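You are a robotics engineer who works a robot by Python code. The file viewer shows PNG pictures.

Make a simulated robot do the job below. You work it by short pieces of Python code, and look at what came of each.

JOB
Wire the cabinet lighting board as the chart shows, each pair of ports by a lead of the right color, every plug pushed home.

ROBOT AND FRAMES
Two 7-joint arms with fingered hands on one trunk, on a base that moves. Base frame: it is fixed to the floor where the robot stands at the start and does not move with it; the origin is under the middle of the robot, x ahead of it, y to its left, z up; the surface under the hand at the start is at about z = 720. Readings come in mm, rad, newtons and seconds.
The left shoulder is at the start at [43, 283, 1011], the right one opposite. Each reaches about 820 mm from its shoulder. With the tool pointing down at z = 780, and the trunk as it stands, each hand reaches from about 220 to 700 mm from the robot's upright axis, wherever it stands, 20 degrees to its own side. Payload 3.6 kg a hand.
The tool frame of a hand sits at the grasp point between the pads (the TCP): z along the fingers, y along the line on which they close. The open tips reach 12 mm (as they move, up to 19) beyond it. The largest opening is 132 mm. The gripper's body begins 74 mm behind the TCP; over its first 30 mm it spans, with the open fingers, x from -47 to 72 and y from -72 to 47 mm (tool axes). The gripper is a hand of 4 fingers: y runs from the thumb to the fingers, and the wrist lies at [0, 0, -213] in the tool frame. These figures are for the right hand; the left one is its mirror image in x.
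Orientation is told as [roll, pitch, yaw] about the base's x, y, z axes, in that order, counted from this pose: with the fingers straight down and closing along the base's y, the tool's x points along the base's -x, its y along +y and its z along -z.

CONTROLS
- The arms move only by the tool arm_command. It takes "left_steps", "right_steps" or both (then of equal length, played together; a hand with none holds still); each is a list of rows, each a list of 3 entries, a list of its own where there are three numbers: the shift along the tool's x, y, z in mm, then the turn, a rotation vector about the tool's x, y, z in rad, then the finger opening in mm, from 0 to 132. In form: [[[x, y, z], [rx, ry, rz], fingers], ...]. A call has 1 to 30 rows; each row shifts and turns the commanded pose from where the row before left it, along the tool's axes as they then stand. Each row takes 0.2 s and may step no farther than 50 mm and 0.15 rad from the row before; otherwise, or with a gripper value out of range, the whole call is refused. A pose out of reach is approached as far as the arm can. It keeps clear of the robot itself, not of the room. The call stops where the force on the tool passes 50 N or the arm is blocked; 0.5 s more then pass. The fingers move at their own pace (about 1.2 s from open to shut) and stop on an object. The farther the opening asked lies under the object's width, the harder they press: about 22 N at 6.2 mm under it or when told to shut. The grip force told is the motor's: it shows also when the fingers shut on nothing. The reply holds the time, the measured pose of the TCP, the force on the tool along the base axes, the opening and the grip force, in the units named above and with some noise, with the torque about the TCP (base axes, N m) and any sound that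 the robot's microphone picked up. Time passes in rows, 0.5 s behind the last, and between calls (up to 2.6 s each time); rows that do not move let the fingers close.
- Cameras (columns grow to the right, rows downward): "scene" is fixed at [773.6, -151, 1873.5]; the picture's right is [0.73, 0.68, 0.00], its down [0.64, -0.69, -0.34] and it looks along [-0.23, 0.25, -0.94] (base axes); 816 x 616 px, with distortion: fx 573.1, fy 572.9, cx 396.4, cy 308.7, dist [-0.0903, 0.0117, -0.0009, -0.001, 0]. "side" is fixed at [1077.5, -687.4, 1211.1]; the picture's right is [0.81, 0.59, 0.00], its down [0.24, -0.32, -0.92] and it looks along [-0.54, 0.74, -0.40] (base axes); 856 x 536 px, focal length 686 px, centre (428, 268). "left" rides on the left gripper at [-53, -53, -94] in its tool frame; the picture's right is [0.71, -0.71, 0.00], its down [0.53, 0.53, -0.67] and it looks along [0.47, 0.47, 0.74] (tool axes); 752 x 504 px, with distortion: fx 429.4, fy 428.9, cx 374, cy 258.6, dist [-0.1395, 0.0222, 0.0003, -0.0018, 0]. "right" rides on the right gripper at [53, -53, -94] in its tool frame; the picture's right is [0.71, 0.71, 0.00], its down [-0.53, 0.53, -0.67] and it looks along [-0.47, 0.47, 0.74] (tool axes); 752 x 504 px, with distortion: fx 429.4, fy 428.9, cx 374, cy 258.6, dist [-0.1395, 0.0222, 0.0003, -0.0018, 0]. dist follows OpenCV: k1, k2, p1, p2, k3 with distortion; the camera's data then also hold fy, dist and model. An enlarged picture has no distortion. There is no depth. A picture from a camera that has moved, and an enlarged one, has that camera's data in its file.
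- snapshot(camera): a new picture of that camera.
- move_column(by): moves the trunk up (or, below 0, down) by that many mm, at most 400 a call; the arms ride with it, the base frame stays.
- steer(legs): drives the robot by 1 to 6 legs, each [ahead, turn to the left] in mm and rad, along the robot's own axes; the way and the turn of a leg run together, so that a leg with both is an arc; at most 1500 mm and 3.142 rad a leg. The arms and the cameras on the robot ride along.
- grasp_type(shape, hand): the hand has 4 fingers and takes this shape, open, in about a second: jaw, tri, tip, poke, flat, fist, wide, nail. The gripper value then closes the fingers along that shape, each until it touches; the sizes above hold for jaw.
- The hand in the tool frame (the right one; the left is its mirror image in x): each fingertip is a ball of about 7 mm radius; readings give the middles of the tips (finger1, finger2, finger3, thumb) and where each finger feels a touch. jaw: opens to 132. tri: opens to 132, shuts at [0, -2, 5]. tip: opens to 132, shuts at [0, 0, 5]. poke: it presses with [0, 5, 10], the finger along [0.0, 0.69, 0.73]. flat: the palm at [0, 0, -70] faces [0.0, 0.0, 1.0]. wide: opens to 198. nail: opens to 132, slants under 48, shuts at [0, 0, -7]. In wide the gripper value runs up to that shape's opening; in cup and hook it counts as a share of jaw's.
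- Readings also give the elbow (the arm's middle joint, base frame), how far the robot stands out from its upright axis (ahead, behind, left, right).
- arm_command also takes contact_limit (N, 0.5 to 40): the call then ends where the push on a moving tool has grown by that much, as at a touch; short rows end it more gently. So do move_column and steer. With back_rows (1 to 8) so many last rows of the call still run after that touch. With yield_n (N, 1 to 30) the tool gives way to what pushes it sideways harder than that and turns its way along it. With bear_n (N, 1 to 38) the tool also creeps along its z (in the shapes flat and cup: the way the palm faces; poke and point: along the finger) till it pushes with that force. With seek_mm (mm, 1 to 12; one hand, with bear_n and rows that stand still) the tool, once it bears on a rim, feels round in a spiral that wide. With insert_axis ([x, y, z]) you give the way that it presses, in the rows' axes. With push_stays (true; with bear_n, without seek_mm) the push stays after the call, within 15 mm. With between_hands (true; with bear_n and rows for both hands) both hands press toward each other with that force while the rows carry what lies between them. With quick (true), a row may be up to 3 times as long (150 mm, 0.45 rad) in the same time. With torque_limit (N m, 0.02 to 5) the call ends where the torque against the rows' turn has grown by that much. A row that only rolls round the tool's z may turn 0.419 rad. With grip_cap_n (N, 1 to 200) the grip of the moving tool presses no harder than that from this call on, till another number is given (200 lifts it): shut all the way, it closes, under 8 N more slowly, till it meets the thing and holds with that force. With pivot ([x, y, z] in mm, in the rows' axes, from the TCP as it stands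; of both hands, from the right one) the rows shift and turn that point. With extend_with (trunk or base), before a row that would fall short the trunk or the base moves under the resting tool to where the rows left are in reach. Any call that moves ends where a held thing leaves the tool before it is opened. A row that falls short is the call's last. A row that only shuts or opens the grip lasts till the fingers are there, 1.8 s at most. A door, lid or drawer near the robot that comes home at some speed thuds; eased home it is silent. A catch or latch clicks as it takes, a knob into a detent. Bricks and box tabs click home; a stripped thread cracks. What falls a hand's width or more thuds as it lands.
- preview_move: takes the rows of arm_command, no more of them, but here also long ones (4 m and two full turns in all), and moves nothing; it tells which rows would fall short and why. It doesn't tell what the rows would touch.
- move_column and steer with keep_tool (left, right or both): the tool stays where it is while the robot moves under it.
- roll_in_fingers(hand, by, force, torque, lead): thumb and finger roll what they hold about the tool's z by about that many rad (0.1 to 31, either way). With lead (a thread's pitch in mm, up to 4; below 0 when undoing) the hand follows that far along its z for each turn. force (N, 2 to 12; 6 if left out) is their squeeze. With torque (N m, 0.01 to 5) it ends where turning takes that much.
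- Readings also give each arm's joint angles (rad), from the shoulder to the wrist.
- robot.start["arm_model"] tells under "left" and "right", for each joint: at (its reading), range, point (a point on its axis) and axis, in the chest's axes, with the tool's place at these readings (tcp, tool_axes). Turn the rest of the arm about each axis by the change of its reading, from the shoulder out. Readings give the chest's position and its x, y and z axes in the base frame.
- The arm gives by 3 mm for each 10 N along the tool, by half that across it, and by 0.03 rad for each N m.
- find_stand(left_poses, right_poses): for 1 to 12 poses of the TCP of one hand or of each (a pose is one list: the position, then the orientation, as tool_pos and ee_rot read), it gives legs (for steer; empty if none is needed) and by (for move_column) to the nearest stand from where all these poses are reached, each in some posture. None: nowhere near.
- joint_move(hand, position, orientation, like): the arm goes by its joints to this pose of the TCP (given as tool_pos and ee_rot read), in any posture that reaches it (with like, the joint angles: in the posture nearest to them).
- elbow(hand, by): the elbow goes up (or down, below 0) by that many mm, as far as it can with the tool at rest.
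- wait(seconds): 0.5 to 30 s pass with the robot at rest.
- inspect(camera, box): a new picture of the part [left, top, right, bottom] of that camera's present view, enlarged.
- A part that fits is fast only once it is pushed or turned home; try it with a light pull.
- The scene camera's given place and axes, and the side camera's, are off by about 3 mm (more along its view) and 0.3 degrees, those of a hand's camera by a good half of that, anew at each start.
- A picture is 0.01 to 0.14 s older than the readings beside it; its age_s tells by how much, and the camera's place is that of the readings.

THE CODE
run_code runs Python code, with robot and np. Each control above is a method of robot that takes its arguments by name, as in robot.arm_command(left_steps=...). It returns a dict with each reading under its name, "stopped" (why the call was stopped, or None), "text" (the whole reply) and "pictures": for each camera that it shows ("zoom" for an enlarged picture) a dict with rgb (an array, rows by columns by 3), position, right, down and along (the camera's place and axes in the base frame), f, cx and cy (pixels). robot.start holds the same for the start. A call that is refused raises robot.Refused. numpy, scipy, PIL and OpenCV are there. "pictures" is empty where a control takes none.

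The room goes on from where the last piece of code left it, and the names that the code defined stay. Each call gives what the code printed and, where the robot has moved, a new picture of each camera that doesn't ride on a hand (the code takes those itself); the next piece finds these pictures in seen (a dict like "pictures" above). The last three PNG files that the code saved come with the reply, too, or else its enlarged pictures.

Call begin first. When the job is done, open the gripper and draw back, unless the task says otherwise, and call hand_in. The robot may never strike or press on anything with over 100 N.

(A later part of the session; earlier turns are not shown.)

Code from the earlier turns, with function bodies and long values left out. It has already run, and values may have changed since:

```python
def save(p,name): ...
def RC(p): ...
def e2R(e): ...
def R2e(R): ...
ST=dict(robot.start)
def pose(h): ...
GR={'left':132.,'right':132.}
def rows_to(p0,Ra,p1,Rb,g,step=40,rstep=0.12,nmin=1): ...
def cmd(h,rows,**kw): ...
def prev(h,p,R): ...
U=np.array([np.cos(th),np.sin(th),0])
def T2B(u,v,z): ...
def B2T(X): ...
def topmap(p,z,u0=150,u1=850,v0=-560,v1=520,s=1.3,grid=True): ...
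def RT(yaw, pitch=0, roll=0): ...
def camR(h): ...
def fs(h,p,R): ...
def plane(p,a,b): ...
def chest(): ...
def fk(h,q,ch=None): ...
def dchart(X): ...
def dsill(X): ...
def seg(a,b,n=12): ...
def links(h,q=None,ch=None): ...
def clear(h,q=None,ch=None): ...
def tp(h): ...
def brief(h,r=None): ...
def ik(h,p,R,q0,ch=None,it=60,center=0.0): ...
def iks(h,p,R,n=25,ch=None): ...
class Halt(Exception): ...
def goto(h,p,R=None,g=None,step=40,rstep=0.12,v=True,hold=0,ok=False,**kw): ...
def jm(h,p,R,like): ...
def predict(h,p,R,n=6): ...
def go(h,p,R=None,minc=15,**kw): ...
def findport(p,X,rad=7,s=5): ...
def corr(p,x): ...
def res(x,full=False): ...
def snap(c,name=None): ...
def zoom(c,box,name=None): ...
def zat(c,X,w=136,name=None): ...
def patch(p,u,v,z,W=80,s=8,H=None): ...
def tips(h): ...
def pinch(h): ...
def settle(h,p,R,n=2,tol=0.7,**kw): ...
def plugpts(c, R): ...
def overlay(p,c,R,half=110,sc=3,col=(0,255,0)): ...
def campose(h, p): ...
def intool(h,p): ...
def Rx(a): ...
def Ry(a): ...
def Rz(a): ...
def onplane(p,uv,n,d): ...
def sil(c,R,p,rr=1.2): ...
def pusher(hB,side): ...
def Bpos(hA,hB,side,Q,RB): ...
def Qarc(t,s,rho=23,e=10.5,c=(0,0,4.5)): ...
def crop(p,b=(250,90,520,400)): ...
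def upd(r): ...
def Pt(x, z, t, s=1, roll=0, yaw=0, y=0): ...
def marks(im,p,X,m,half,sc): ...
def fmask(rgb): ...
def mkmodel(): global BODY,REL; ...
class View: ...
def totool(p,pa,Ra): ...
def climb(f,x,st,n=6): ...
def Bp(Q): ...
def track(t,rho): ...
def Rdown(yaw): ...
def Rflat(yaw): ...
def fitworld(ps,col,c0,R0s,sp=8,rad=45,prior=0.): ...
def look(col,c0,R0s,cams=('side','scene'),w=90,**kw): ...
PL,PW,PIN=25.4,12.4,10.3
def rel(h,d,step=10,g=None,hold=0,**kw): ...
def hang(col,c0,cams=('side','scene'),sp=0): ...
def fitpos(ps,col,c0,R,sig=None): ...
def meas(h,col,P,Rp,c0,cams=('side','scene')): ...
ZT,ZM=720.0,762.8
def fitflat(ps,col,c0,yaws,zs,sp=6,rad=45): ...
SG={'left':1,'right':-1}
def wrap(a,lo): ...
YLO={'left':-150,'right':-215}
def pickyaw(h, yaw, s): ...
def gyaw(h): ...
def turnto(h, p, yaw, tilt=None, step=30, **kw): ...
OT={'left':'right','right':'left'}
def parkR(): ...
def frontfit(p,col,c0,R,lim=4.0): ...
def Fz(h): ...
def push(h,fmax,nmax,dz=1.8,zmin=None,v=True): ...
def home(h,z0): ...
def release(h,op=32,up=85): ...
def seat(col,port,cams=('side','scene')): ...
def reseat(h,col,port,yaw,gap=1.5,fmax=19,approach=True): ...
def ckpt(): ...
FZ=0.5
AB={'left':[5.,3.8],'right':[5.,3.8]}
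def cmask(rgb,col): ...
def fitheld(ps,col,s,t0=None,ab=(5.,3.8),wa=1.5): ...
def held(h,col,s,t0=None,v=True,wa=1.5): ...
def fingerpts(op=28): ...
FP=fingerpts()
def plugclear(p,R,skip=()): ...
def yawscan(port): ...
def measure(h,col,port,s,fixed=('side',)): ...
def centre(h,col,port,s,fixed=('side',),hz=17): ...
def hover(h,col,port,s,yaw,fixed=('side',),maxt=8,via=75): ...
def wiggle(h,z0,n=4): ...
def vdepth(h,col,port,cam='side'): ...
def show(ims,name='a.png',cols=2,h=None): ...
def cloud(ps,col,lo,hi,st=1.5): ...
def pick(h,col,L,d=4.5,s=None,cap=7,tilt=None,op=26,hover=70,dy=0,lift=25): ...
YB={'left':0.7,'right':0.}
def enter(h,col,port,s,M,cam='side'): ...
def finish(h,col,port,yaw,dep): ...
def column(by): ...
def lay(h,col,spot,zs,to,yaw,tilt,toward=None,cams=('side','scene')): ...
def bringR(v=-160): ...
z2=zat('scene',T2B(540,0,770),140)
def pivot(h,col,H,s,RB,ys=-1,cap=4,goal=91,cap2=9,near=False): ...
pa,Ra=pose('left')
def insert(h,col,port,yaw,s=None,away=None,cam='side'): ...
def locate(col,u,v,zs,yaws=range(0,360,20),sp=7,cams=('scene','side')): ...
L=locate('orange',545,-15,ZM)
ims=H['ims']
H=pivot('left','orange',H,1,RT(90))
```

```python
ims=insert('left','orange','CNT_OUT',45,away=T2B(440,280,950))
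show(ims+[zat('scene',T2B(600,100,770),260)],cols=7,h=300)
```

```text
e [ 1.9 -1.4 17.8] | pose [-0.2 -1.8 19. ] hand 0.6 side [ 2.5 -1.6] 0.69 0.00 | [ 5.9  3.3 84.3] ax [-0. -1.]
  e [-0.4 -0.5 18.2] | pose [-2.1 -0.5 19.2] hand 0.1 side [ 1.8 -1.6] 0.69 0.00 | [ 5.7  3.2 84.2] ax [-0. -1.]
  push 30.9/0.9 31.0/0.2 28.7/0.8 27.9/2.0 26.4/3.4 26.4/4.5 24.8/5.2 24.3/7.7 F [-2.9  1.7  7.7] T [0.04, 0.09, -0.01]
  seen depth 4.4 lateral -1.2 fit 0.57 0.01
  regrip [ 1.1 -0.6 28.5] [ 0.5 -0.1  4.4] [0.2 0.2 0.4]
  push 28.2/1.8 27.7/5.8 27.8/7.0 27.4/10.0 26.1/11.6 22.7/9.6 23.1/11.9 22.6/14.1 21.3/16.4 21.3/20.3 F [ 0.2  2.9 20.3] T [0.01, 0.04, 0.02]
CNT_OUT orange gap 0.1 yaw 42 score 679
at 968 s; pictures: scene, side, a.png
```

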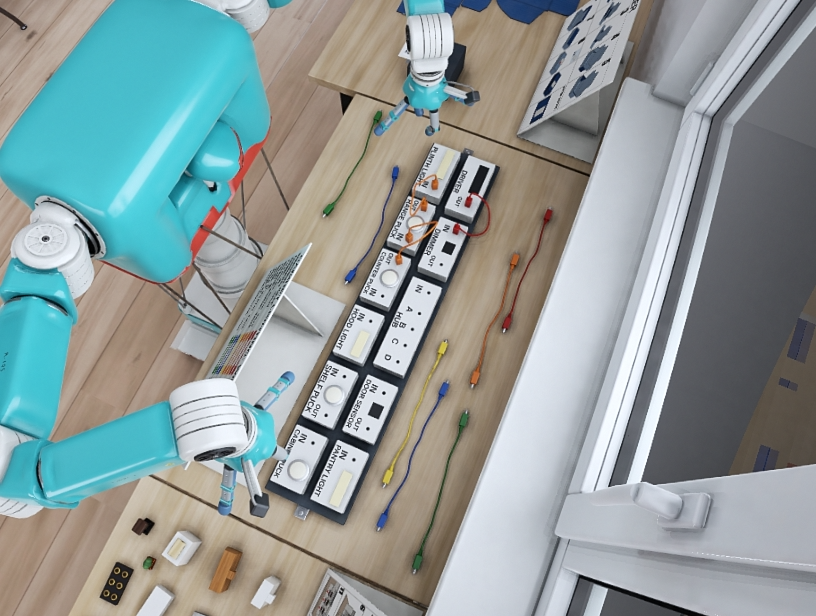

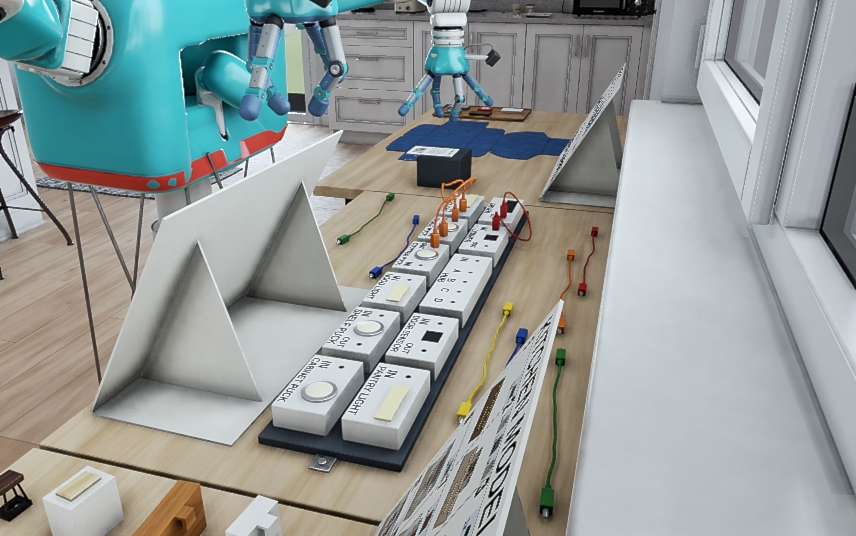

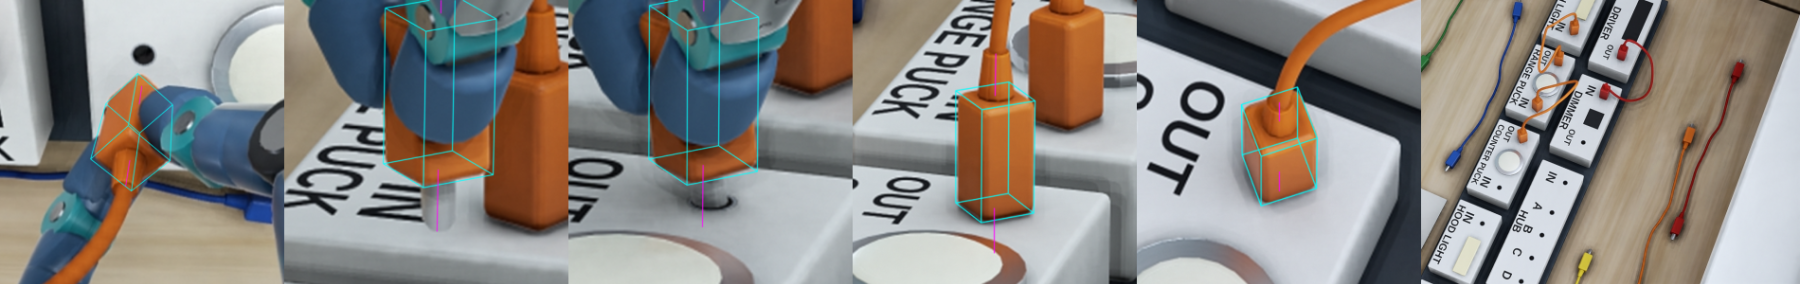

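```python
go('right',T2B(460,-420,1190),None,v=False)
go('left',T2B(520,330,1060),RT(-45),v=False)
column(-90);column(-55)
L=locate('red',738,318,ZT,yaws=[80,90,100],sp=4)
for a in(8,11,14,17):
    R=RT(L['yaw']-180)@Rx(-a);print(a,B2T(R[:,2]),predict('left',L['c']+[0,0,6],R),predict('left',L['c']+[0,0,60],R)[:2])
print(prev('left',L['c']+[0,0,6],RT(-90)@Rx(-13))[:150])
```

```text
column None [  53.8  -15.1 1032.9] {'upper': (170, 531), 'fore': (188, 432), 'hand': (134, 318), 'cam': (250, 336)} {'upper': (360, 437), 'fore': (415, 297), 'hand': (370, 215), 'cam': (328, 261)}
column None [ 63.1 -14.6 977.7] {'upper': (130, 511), 'fore': (140, 394), 'hand': (92, 295), 'cam': (209, 302)} {'upper': (338, 414), 'fore': (396, 264), 'hand': (370, 209), 'cam': (318, 243)}
flat [736.9 316.3 726.2] yaw 90.3 654
  clear [(-20, 99), (-10, 99), (0, 99), (10, 99), (20, 99)]
8 [ 0.1  0.  -1. ] ([298, 3], np.float64(0.16243075886304792), array([ 1.5,  0.5, -1.1,  0.3, -1.7,  1.4, -3. ])) ([289, 0], np.float64(0.1263500439380658))
11 [ 0.2  0.  -1. ] ([310, 0], np.float64(0.0004922631248931062), array([ 1.5,  0.6, -1. ,  0.5, -1.9,  1.4, -3. ])) ([315, 0], np.float64(0.0003867955575731887))
14 [ 0.2  0.  -1. ] ([321, 1], np.float64(0.00032223119815002956), array([ 1.4,  0.7, -1. ,  0.7, -1.9,  1.3, -2.9])) ([322, 1], np.float64(0.0002412011012365531))
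17 [ 0.3  0.  -1. ] ([321, 3], np.float64(0.0008585760760227453), array([ 1.4,  0.7, -1. ,  0.8, -1.9,  1.3, -2.8])) ([322, 3], np.float64(0.0005543357104821594))
every row is in reach
left fingertips at the last pose, as now bent (base frame): [[618.0, 455.0, 741.0], [610.0, 554.0, 731.0], [554.0, 635.0, 739.0]
at 975 s; pictures: scene, side, 1086_zoom.png, 1087_zoom.png
```

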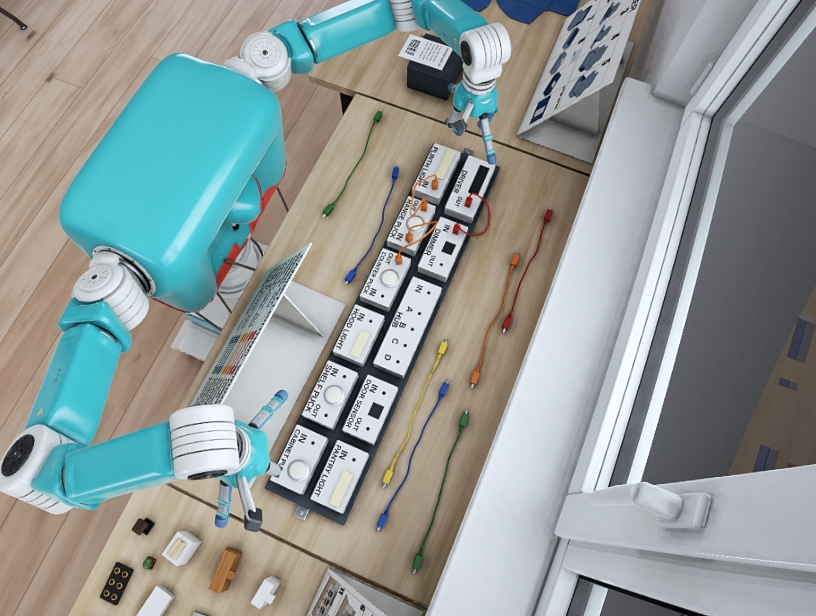

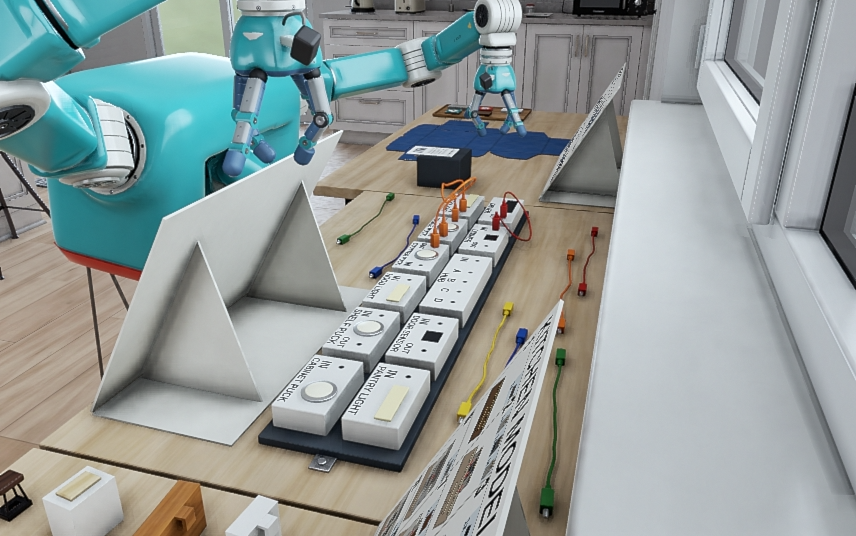

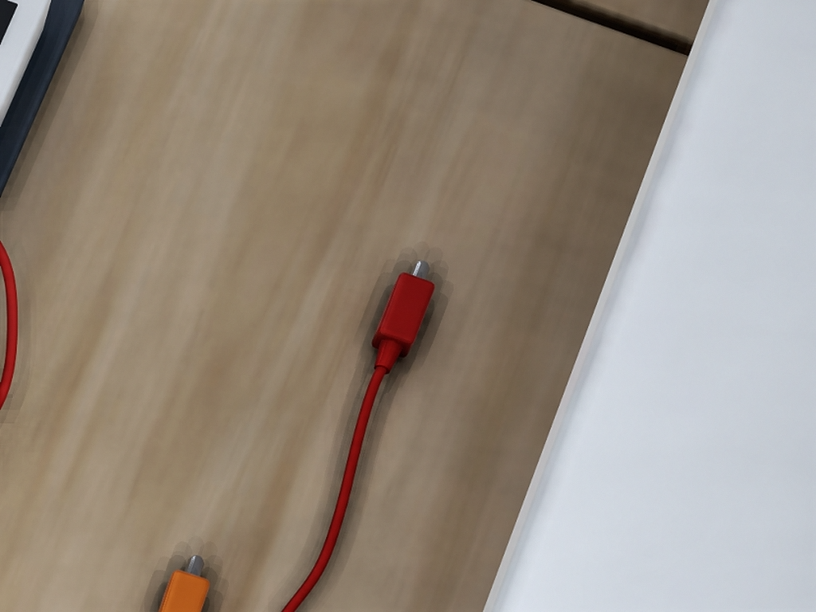

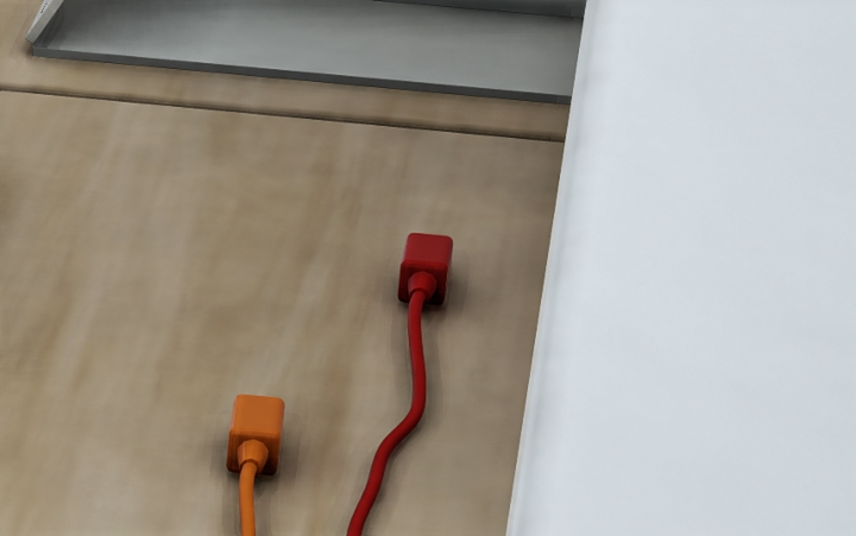

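```python
import inspect as _ins
print(B2T(pose('left')[0]),B2T(pose('right')[0]))
```

```text
[519.3 330.8 915.4] [ 461.2 -420.9 1046.7]
at 975 s; pictures: none, as the robot has not moved
```

```python
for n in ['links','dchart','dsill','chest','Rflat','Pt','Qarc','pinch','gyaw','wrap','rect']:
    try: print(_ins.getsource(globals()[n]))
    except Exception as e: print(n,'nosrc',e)
print(YLO,YB,FZ,PL,PW,PIN,FP.shape)
a=snap('scene');b=snap('side')
save(patch(a,500,0,730,W=1100,s=1.5,H=700),'a.png'); save(b,'b.png')
```

```text
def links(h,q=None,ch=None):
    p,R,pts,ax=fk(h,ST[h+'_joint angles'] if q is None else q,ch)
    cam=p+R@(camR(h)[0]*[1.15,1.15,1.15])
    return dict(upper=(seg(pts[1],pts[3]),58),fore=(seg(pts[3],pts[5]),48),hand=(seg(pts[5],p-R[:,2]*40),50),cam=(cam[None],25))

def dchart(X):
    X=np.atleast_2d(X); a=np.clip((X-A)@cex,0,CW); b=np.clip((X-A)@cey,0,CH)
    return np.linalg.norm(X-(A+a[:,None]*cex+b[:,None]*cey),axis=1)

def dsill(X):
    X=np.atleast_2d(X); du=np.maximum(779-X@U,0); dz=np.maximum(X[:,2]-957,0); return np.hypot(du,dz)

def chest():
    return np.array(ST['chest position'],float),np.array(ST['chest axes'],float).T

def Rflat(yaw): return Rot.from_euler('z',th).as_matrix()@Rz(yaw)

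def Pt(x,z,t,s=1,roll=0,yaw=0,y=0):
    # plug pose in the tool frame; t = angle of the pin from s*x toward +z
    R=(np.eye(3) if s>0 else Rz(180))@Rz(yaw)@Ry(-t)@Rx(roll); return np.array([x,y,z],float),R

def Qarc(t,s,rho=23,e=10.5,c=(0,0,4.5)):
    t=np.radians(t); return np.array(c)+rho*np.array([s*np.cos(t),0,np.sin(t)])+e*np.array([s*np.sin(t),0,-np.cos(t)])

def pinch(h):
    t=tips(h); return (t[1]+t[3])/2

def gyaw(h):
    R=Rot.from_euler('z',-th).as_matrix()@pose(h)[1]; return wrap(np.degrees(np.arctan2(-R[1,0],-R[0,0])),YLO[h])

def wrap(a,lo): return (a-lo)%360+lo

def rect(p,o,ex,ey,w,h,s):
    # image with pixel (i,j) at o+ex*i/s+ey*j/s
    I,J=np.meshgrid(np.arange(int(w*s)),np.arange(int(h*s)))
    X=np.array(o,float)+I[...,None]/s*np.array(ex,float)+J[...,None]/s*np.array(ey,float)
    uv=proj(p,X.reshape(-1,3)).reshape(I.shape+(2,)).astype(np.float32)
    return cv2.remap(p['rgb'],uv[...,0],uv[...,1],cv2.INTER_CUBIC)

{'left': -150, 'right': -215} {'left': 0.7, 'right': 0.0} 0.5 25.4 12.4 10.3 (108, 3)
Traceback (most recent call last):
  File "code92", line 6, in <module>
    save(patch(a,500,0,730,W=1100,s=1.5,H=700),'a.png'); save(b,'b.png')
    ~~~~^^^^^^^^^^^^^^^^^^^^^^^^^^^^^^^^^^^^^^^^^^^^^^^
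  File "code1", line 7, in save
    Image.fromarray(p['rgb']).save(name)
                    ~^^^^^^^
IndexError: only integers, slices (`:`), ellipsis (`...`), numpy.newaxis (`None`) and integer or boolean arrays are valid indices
at 975 s; pictures: none, as the robot has not moved
```

```python
show([patch(a,500,0,730,W=1100,s=1.5,H=700)],'a.png'); save(b,'b.png')
```

```text
at 975 s; pictures: a.png, b.png
```

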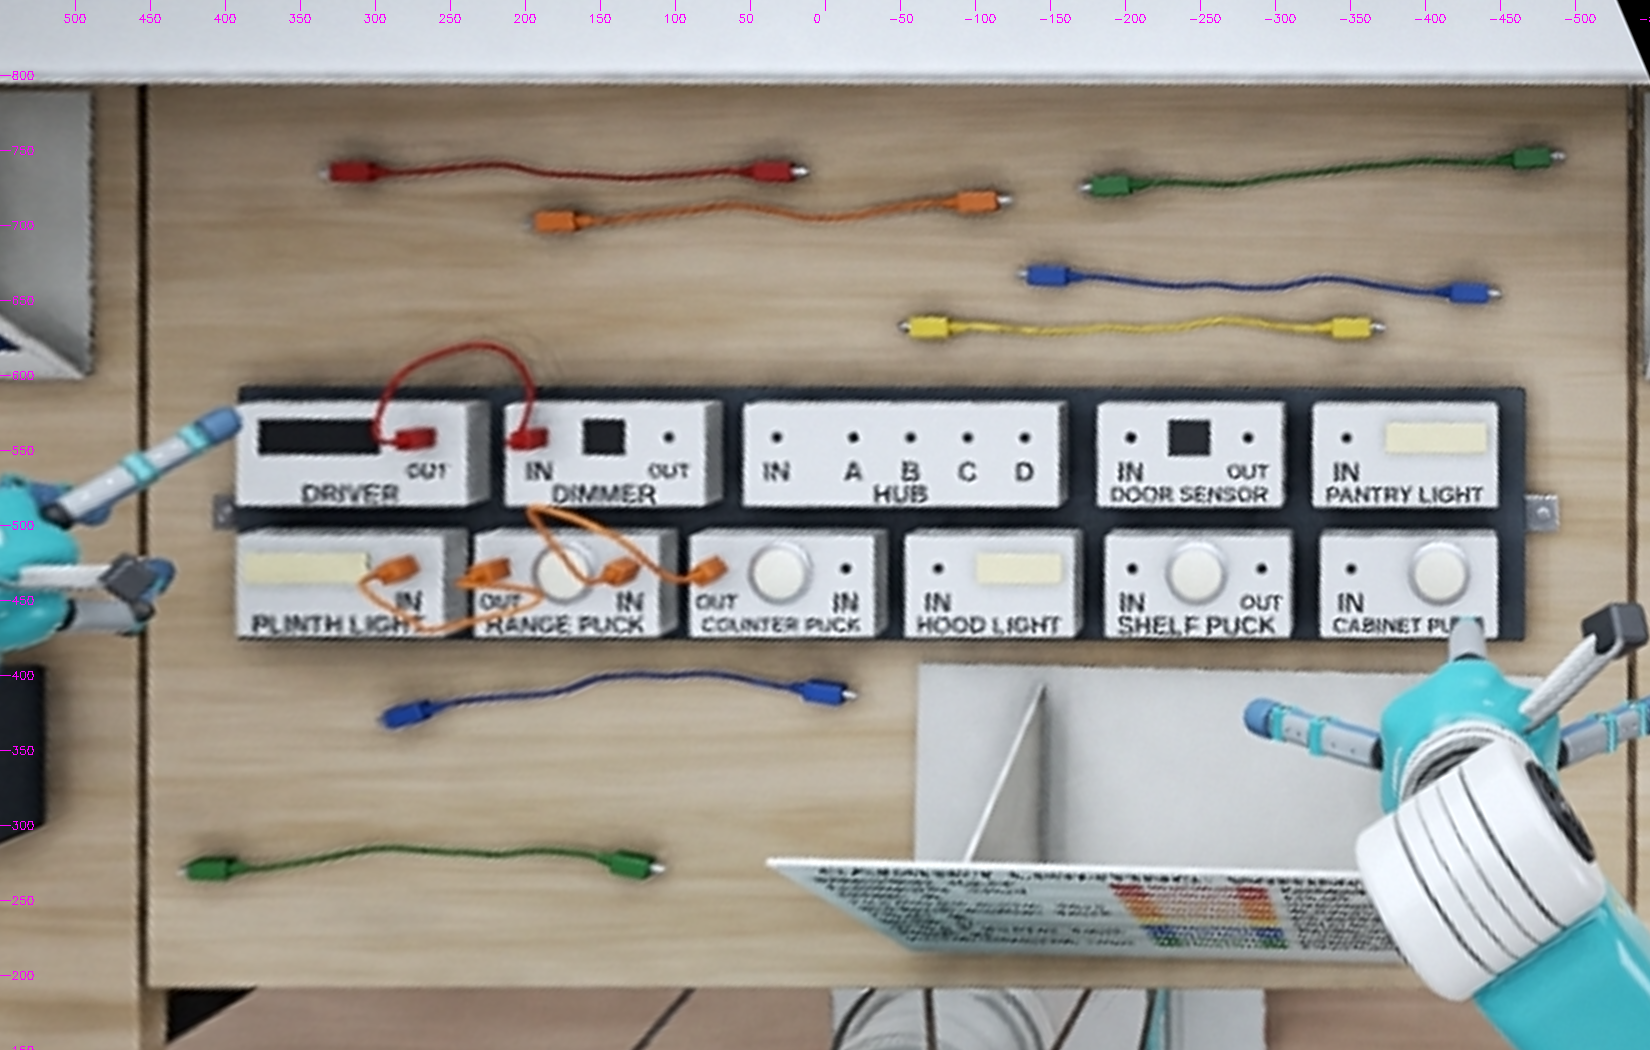

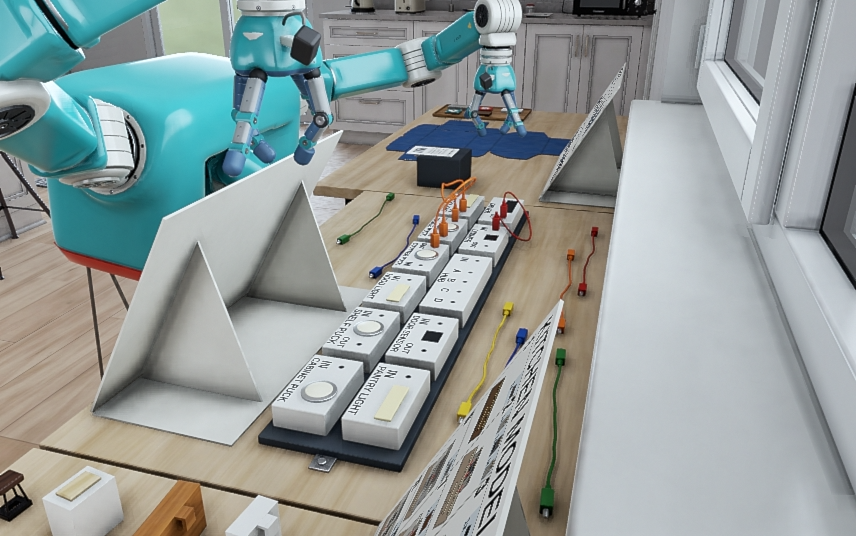

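```python
def dsill(X):
    X=np.atleast_2d(X);u=X@U;z=X[:,2]
    return np.minimum(np.hypot(np.maximum(779-u,0),np.maximum(np.maximum(z-957,890-z),0)),np.maximum(803-u,0)+np.maximum(z-957,0))
L=locate('red',737,316,ZT,yaws=[80,90,100])
R=RT(-90)@Rx(-13);print(B2T(R[:,2]),B2T(R[:,1]))
GR['left']=24
tg=L['c']+[0,0,3]-R@np.array([0,0,4.7])
turnto('left',T2B(600,340,880),-90,Rx(-13))
brief('left')
go('left',T2B(690,318,790),R,step=15)
print(predict('left',tg+[0,0,22],R))
show([snap('left'),zat('side',L['c']+[0,0,80],300)],h=500)
```

```text
flat [736.8 316.3 726.2] yaw 90.2 656
  clear [(-20, 99), (-10, 99), (0, 99), (10, 99), (20, 99)]
[ 0.2  0.  -1. ] [1.  0.  0.2]
l [602.2 339.9 877.3] rpy [ 12.9  -0.2 -90.3] F [-0.  -0.9  0.5] op 25.5 gf 0.1 clr 337 137 q [ 1.4  1.2 -0.9  1.6 -1.7  1.6 -2.5]  
l [688.  319.  790.7] rpy [ 13.1   0.  -89.7] F [ 0.1 -0.1 -0.1] op 25.5 gf 0.0 clr 337 61 q [ 1.4  0.9 -1.   1.1 -1.8  1.5 -2.7]  
([321, 22], np.float64(0.00013772244824112118), array([ 1.5,  0.7, -1. ,  0.6, -1.8,  1.4, -2.9]))
at 979 s; pictures: scene, side, a.png
```

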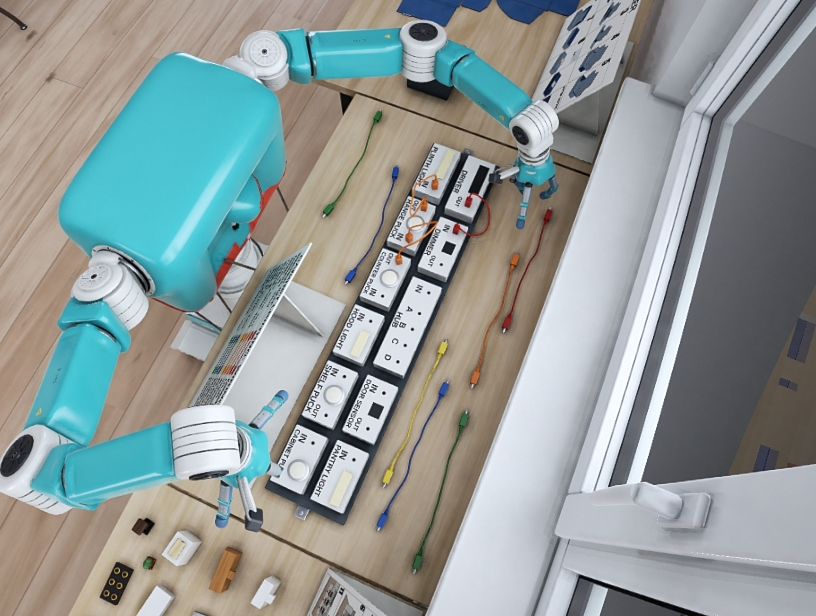

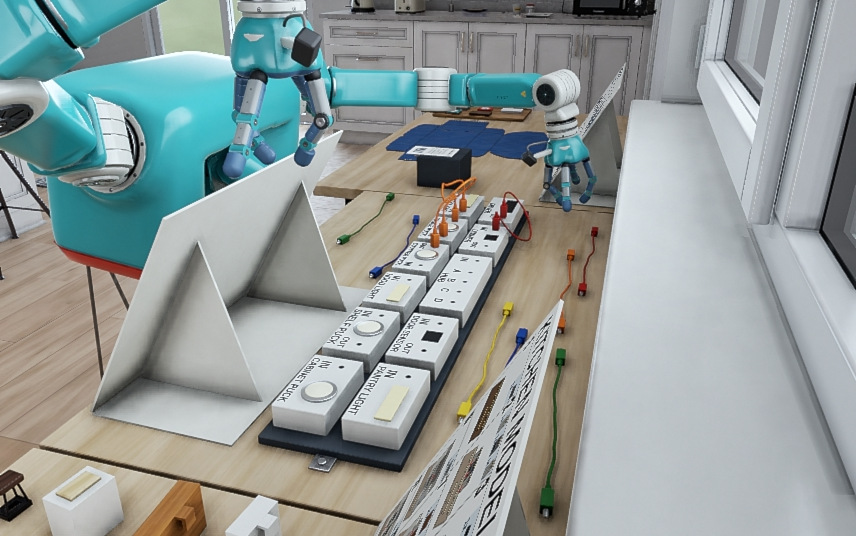

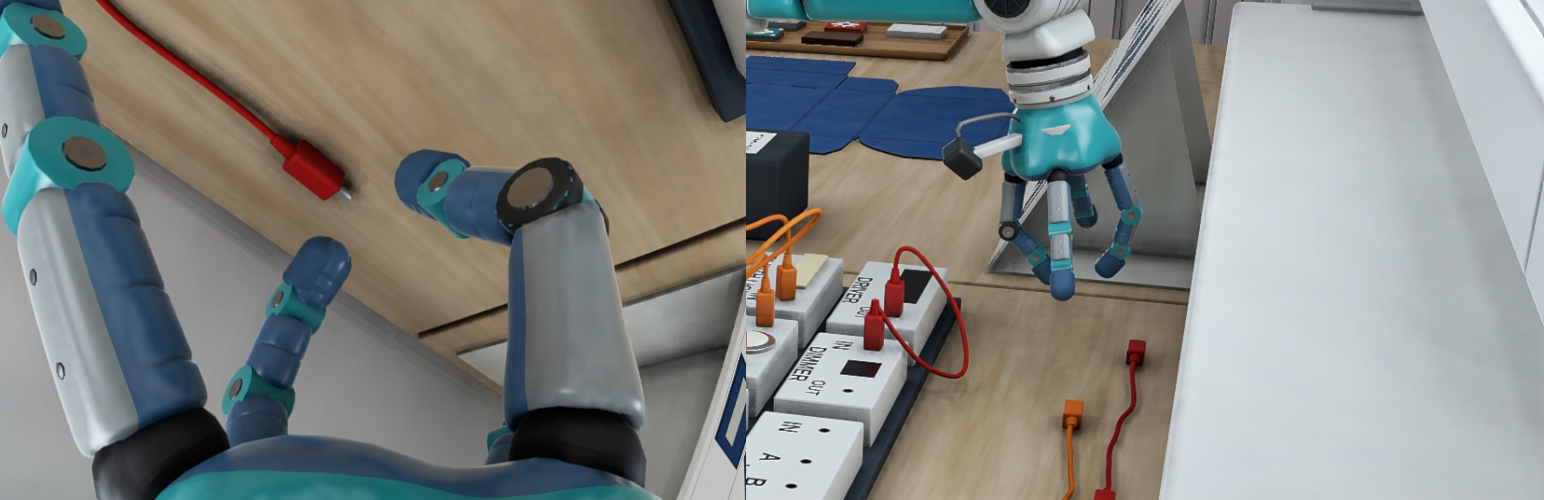

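```python
def cage(h,col,L,R,op=24,cap=4,d=0):
    tg=lambda L:L['c']-L['R'][:,0]*d+[0,0,3]-R@np.array([0,0,4.7])
    GR[h]=op
    go(h,tg(L)+[0,0,24],R,step=10,hold=2,v=False,minc=5)
    L2=fitflat([snap(h)],col,L['c'],[L['yaw']],L['zs'],sp=2.5)
    if L2['score']<150 or np.linalg.norm(L2['c']-L['c'])>8: show(L2['ims']); raise Halt('plug not where expected')
    goto(h,tg(L2)+[0,0,8],R,step=5,hold=1,v=False)
    cmd(h,[[(pose(h)[1].T@np.array([0,0,-1.1])).tolist(),[0,0,0],op]]*12,contact_limit=2.5);print('touch',tp(h),ST['stopped'])
    rel(h,[0,0,0.5])
    cmd(h,[[[0,0,0],[0,0,0],0]]*3,grip_cap_n=cap);brief(h)
    return snap(h)
im1=cage('left','red',L,R)
rel('left',T2B(-40,12,0),step=5,contact_limit=6);brief('left');im2=snap('left')
show([im1,im2],h=500)
```

```text
flat [739.1 317.8 726.2] yaw 90.0 351
touch [741.1 318.9 736.3] stopped in row 8 (left hand): the force on the tool changed by as much as was asked; the commanded pose now lies on the row's line, as far along as the tool got
l [741.2 318.8 736.4] rpy [ 12.9  -0.1 -90.2] F [-0.3 -0.1  0.8] op 8.3 gf 4.0 clr 317 23 q [ 1.5  0.6 -1.   0.6 -1.8  1.3 -2.9]  
l [699.1 329.5 737.5] rpy [ 12.9   0.  -89.7] F [-0.7  0.8 -0.5] op 8.2 gf 3.8 clr 336 62 q [ 1.3  0.9 -1.   1.  -1.8  1.4 -2.7]
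at 988 s; pictures: scene, side, a.png
```

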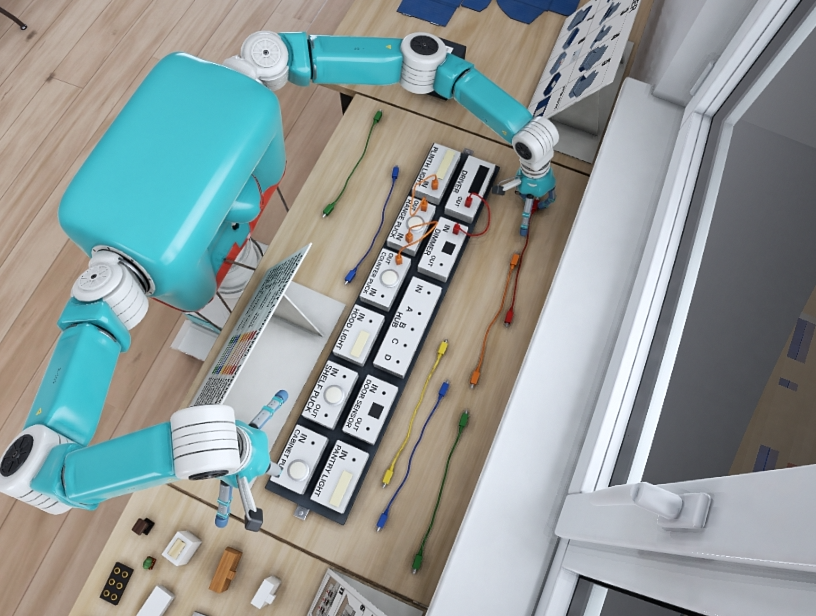

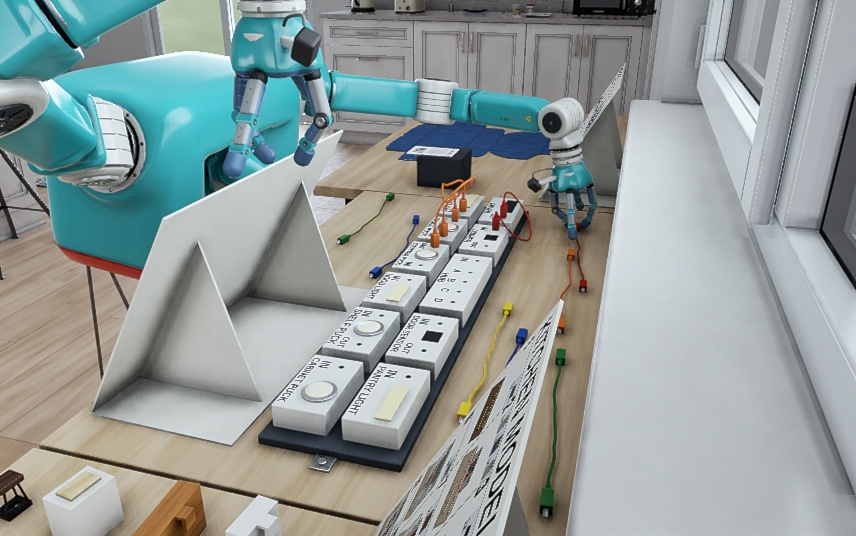

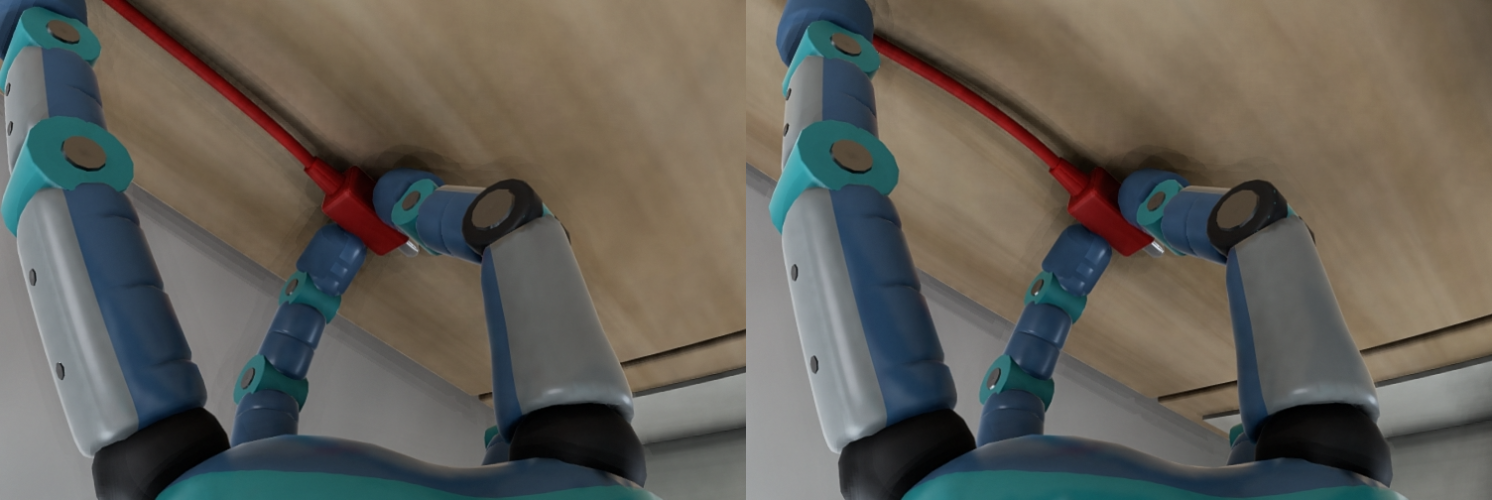

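```python
rel('left',T2B(-42,25,0),step=5,contact_limit=6);brief('left')
cmd('left',[[[0,0,0],[0,0,0],26]]*3);rel('left',[0,0,45],step=10)
p=tp('left');L=fitflat([snap('left'),zat('side',T2B(p[0],p[1],726),120)],'red',T2B(p[0],p[1],726),[70,80,90,100,110,120],ZT,sp=4)
show(L['ims'],h=400)
print(predict('left',L['c']+[0,0,60],RT(L['yaw']-180)),predict('left',L['c']+[0,0,5],RT(L['yaw']-180)))
```

```text
l [656.6 355.3 737.4] rpy [ 12.9   0.  -89.8] F [0.4 0.8 0.3] op 8.2 gf 4.1 clr 338 103 q [ 1.2  1.  -1.   1.3 -1.8  1.4 -2.6]  
flat [659.1 354.2 726.2] yaw 102.8 714
([337, 69], np.float64(2.3800154006772788e-05), array([ 1.4,  0.9, -1. ,  0.9, -1.7,  1.7, -2.6])) ([336, 69], np.float64(3.38523629269431e-05), array([ 1.4,  0.9, -1. ,  0.9, -1.7,  1.6, -2.6]))
at 994 s; pictures: scene, side, a.png
```

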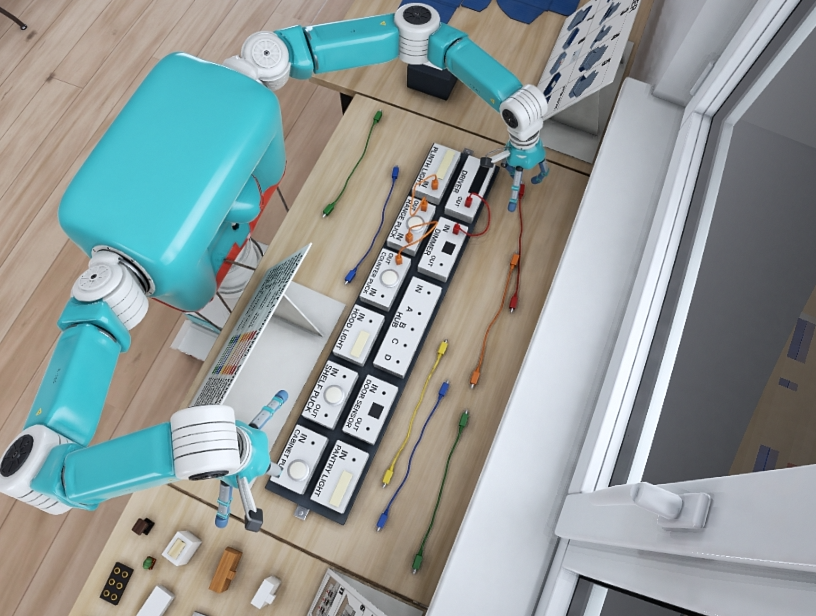

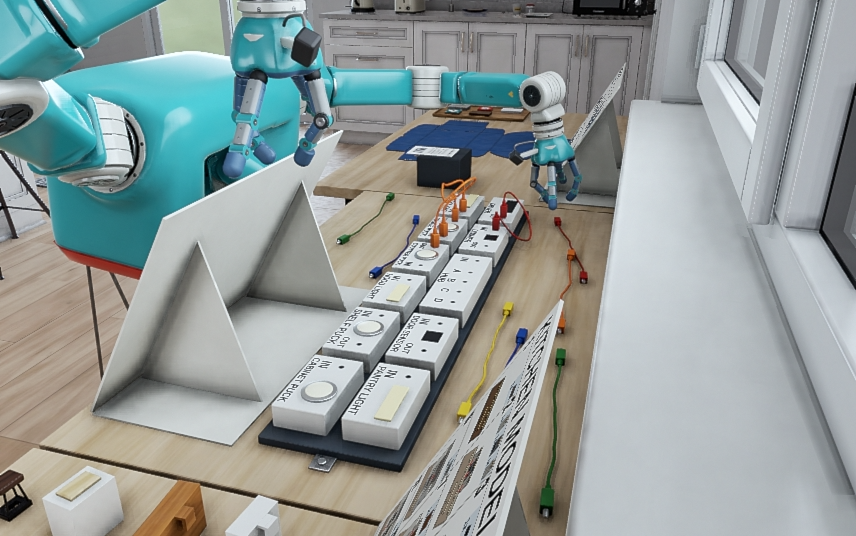

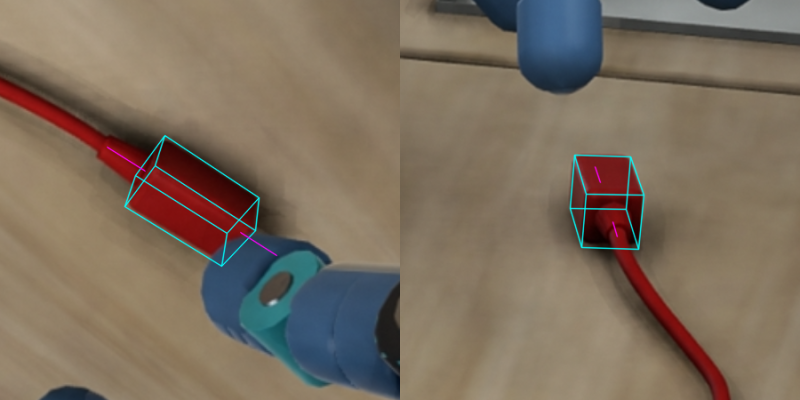

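```python
H=pick('left','red',L,d=5.5,hover=50)
go('left',T2B(655,335,850),None,step=14)
go('left',T2B(642,170,870),RT(-90),step=14)
column(145);brief('left')
go('left',T2B(612,130,1085),None,step=10)
H2=held('left','red',1,0)
show(H['ims']+H2['ims'],cols=3,h=400)
```

```text
clearance to plugs 87
flat [658.7 355.4 726.2] yaw 103.1 404
flat [660.7 355.8 726.2] yaw 103.5 452
  touch at 13.0 held [ 5.9  4.5  1.7  0.  -1.   0.3] tip [28.8  0.1  5.9] 316 op 9.3
l [656.2 335.4 851.3] rpy [ -0.4  -0.1 -76.5] F [-0.6  0.   0. ] op 9.3 gf 6.8 clr 336 73 q [ 1.6  0.9 -1.   0.9 -1.7  1.8 -2.5]  
l [642.  169.6 867.7] rpy [ -0.1   0.2 -90. ] F [-0.5  0.1 -0.7] op 9.3 gf 7.3 clr 245 88 q [ 1.7  0.7 -1.   1.  -1.6  1.8 -2.4]  
column None [  44.6  -15.  1121.3] {'upper': (240, 572), 'fore': (267, 499), 'hand': (212, 369), 'cam': (325, 402)} {'upper': (346, 390), 'fore': (349, 253), 'hand': (314, 116), 'cam': (279, 231)}
l [ 643.7  168.9 1012.6] rpy [ -0.2   0.2 -90. ] F [-0.4  0.8  0.6] op 9.3 gf 6.9 clr 279 116 q [ 1.7  0.6 -1.2  0.8 -1.5  1.7 -2.5]  
l [ 609.8  131.  1086.1] rpy [ -0.1   0.2 -89.9] F [-1.1  0.3 -0.1] op 9.3 gf 7.3 clr 279 189 q [ 1.8  0.6 -1.2  0.9 -1.5  1.8 -2.4]  
held [ 5.8  4.7 -1.8 -0.  -1.8 -0.1] tip [28.9 -0.   4.3] 320 op 9.3
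at 1012 s; pictures: scene, side, a.png
```

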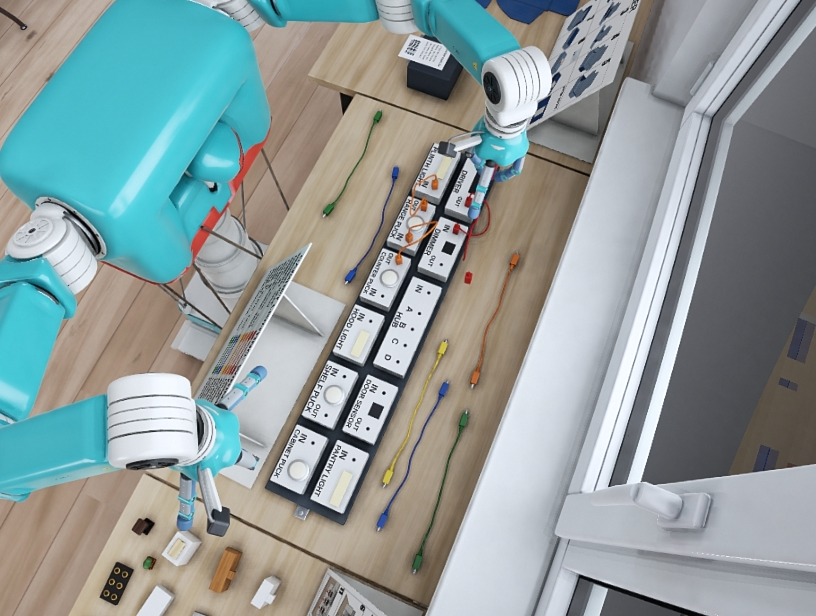

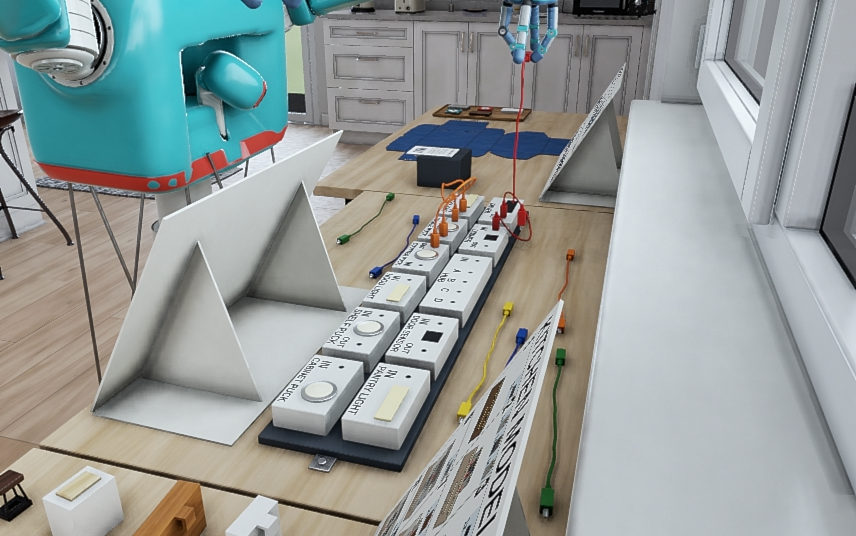

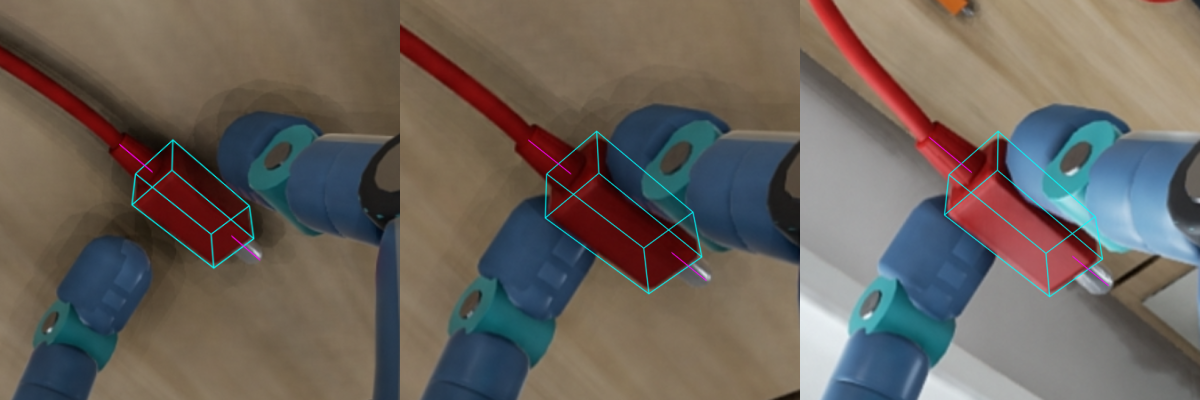

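```python
go('left',T2B(555,0,1085),None,step=6)
lay('left','red',T2B(552,-72,0),ZM,T2B(525,55,885),0,Rx(40))
H=held('left','red',1)
show([zat('side',T2B(540,0,820),260),zat('scene',T2B(540,0,820),220)]+H['ims'],cols=3,h=450)
```

```text
l [ 555.4   -2.5 1085.1] rpy [ -0.1   0.2 -90. ] F [0.5 0.  0.3] op 9.2 gf 6.7 clr 188 231 q [ 1.9  0.3 -1.2  0.9 -1.4  1.8 -2.1]  
plug c [551.1 -56.7 829.3] tip [550.5 -56.6 806.3] axis [  -2.    0. -100.] 628
  hang offset [  -5.   -54.6 -278.4]
held [ 5.8  4.8 -1.7  0.  -3.8 -0. ] tip [28.9  0.   4.4] 326 op 9.7
at 1040 s; pictures: scene, side, a.png
```

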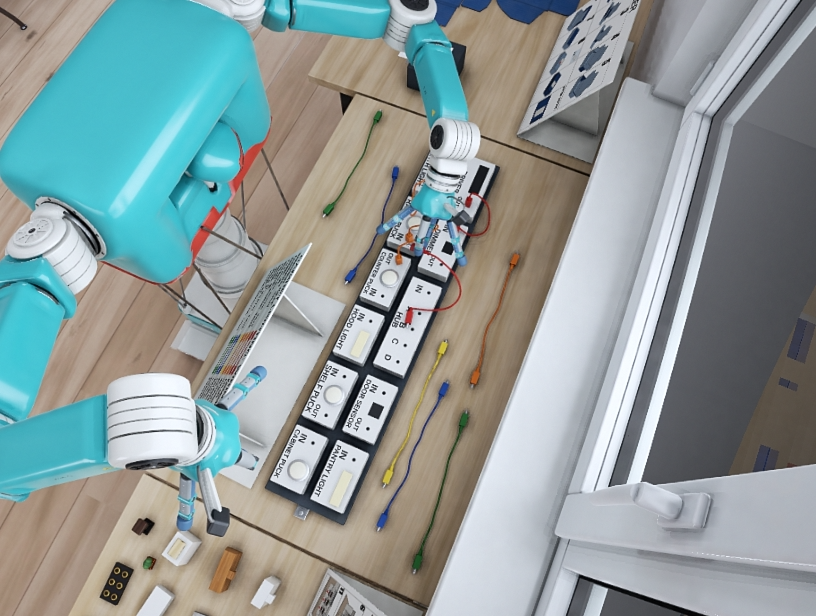

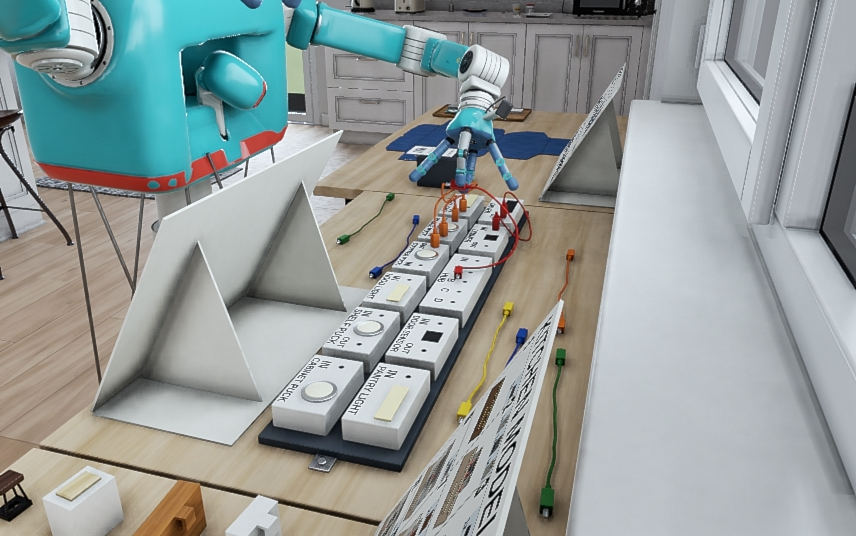

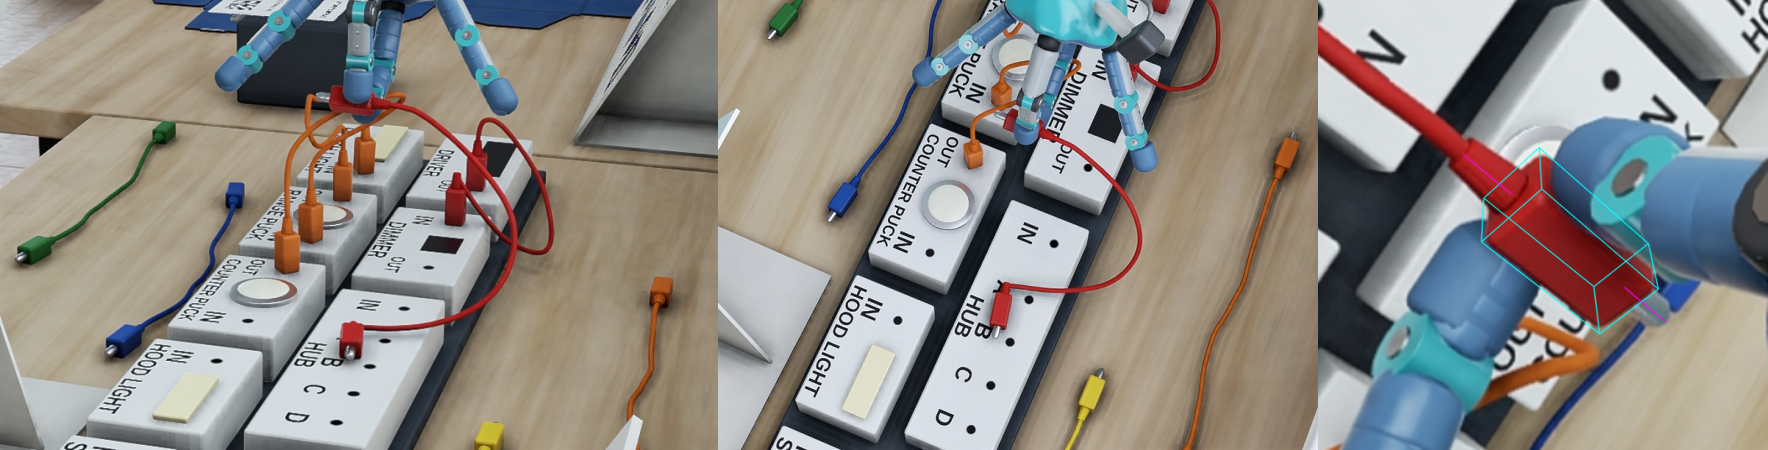

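```python
bringR(-200); H=held('left','red',1); H=pivot('left','red',H,1,RT(90)); parkR(); yawscan('DIM_OUT'); yawscan('HUB_IN')
show(H['seq'],cols=5,h=330)
```

```text
held [ 5.8  4.7 -1.2  0.  -3.4  0.1] tip [28.9  0.1  4.6] 326 op 9.7
  pivot 1:1(1N) 18:7(1N) 35:22(1N) 52:48(2N) 69:77(1N) 77:87(0N) 81:91(1N)
held [ 5.9  3.2 85.2 -0.4 -1.9 -0.4] tip [-0.8 -0.5 29.6] 236 op 6.9
DIM_OUT -90:-13 -80:-1 -70:11 -60:24 -50:26 -40:18 -30:3 -20:-11 -10:-7 0:8 10:-1 20:-16 30:-1 40:13 50:28 60:24 70:11 80:-1
HUB_IN -90:39 -80:46 -70:36 -60:23 -50:16 -40:7 -30:-8 -20:-9 -10:6 0:22 10:36 20:48 30:46 40:40 50:34 60:32 70:32 80:34
at 1063 s; pictures: scene, side, a.png
```

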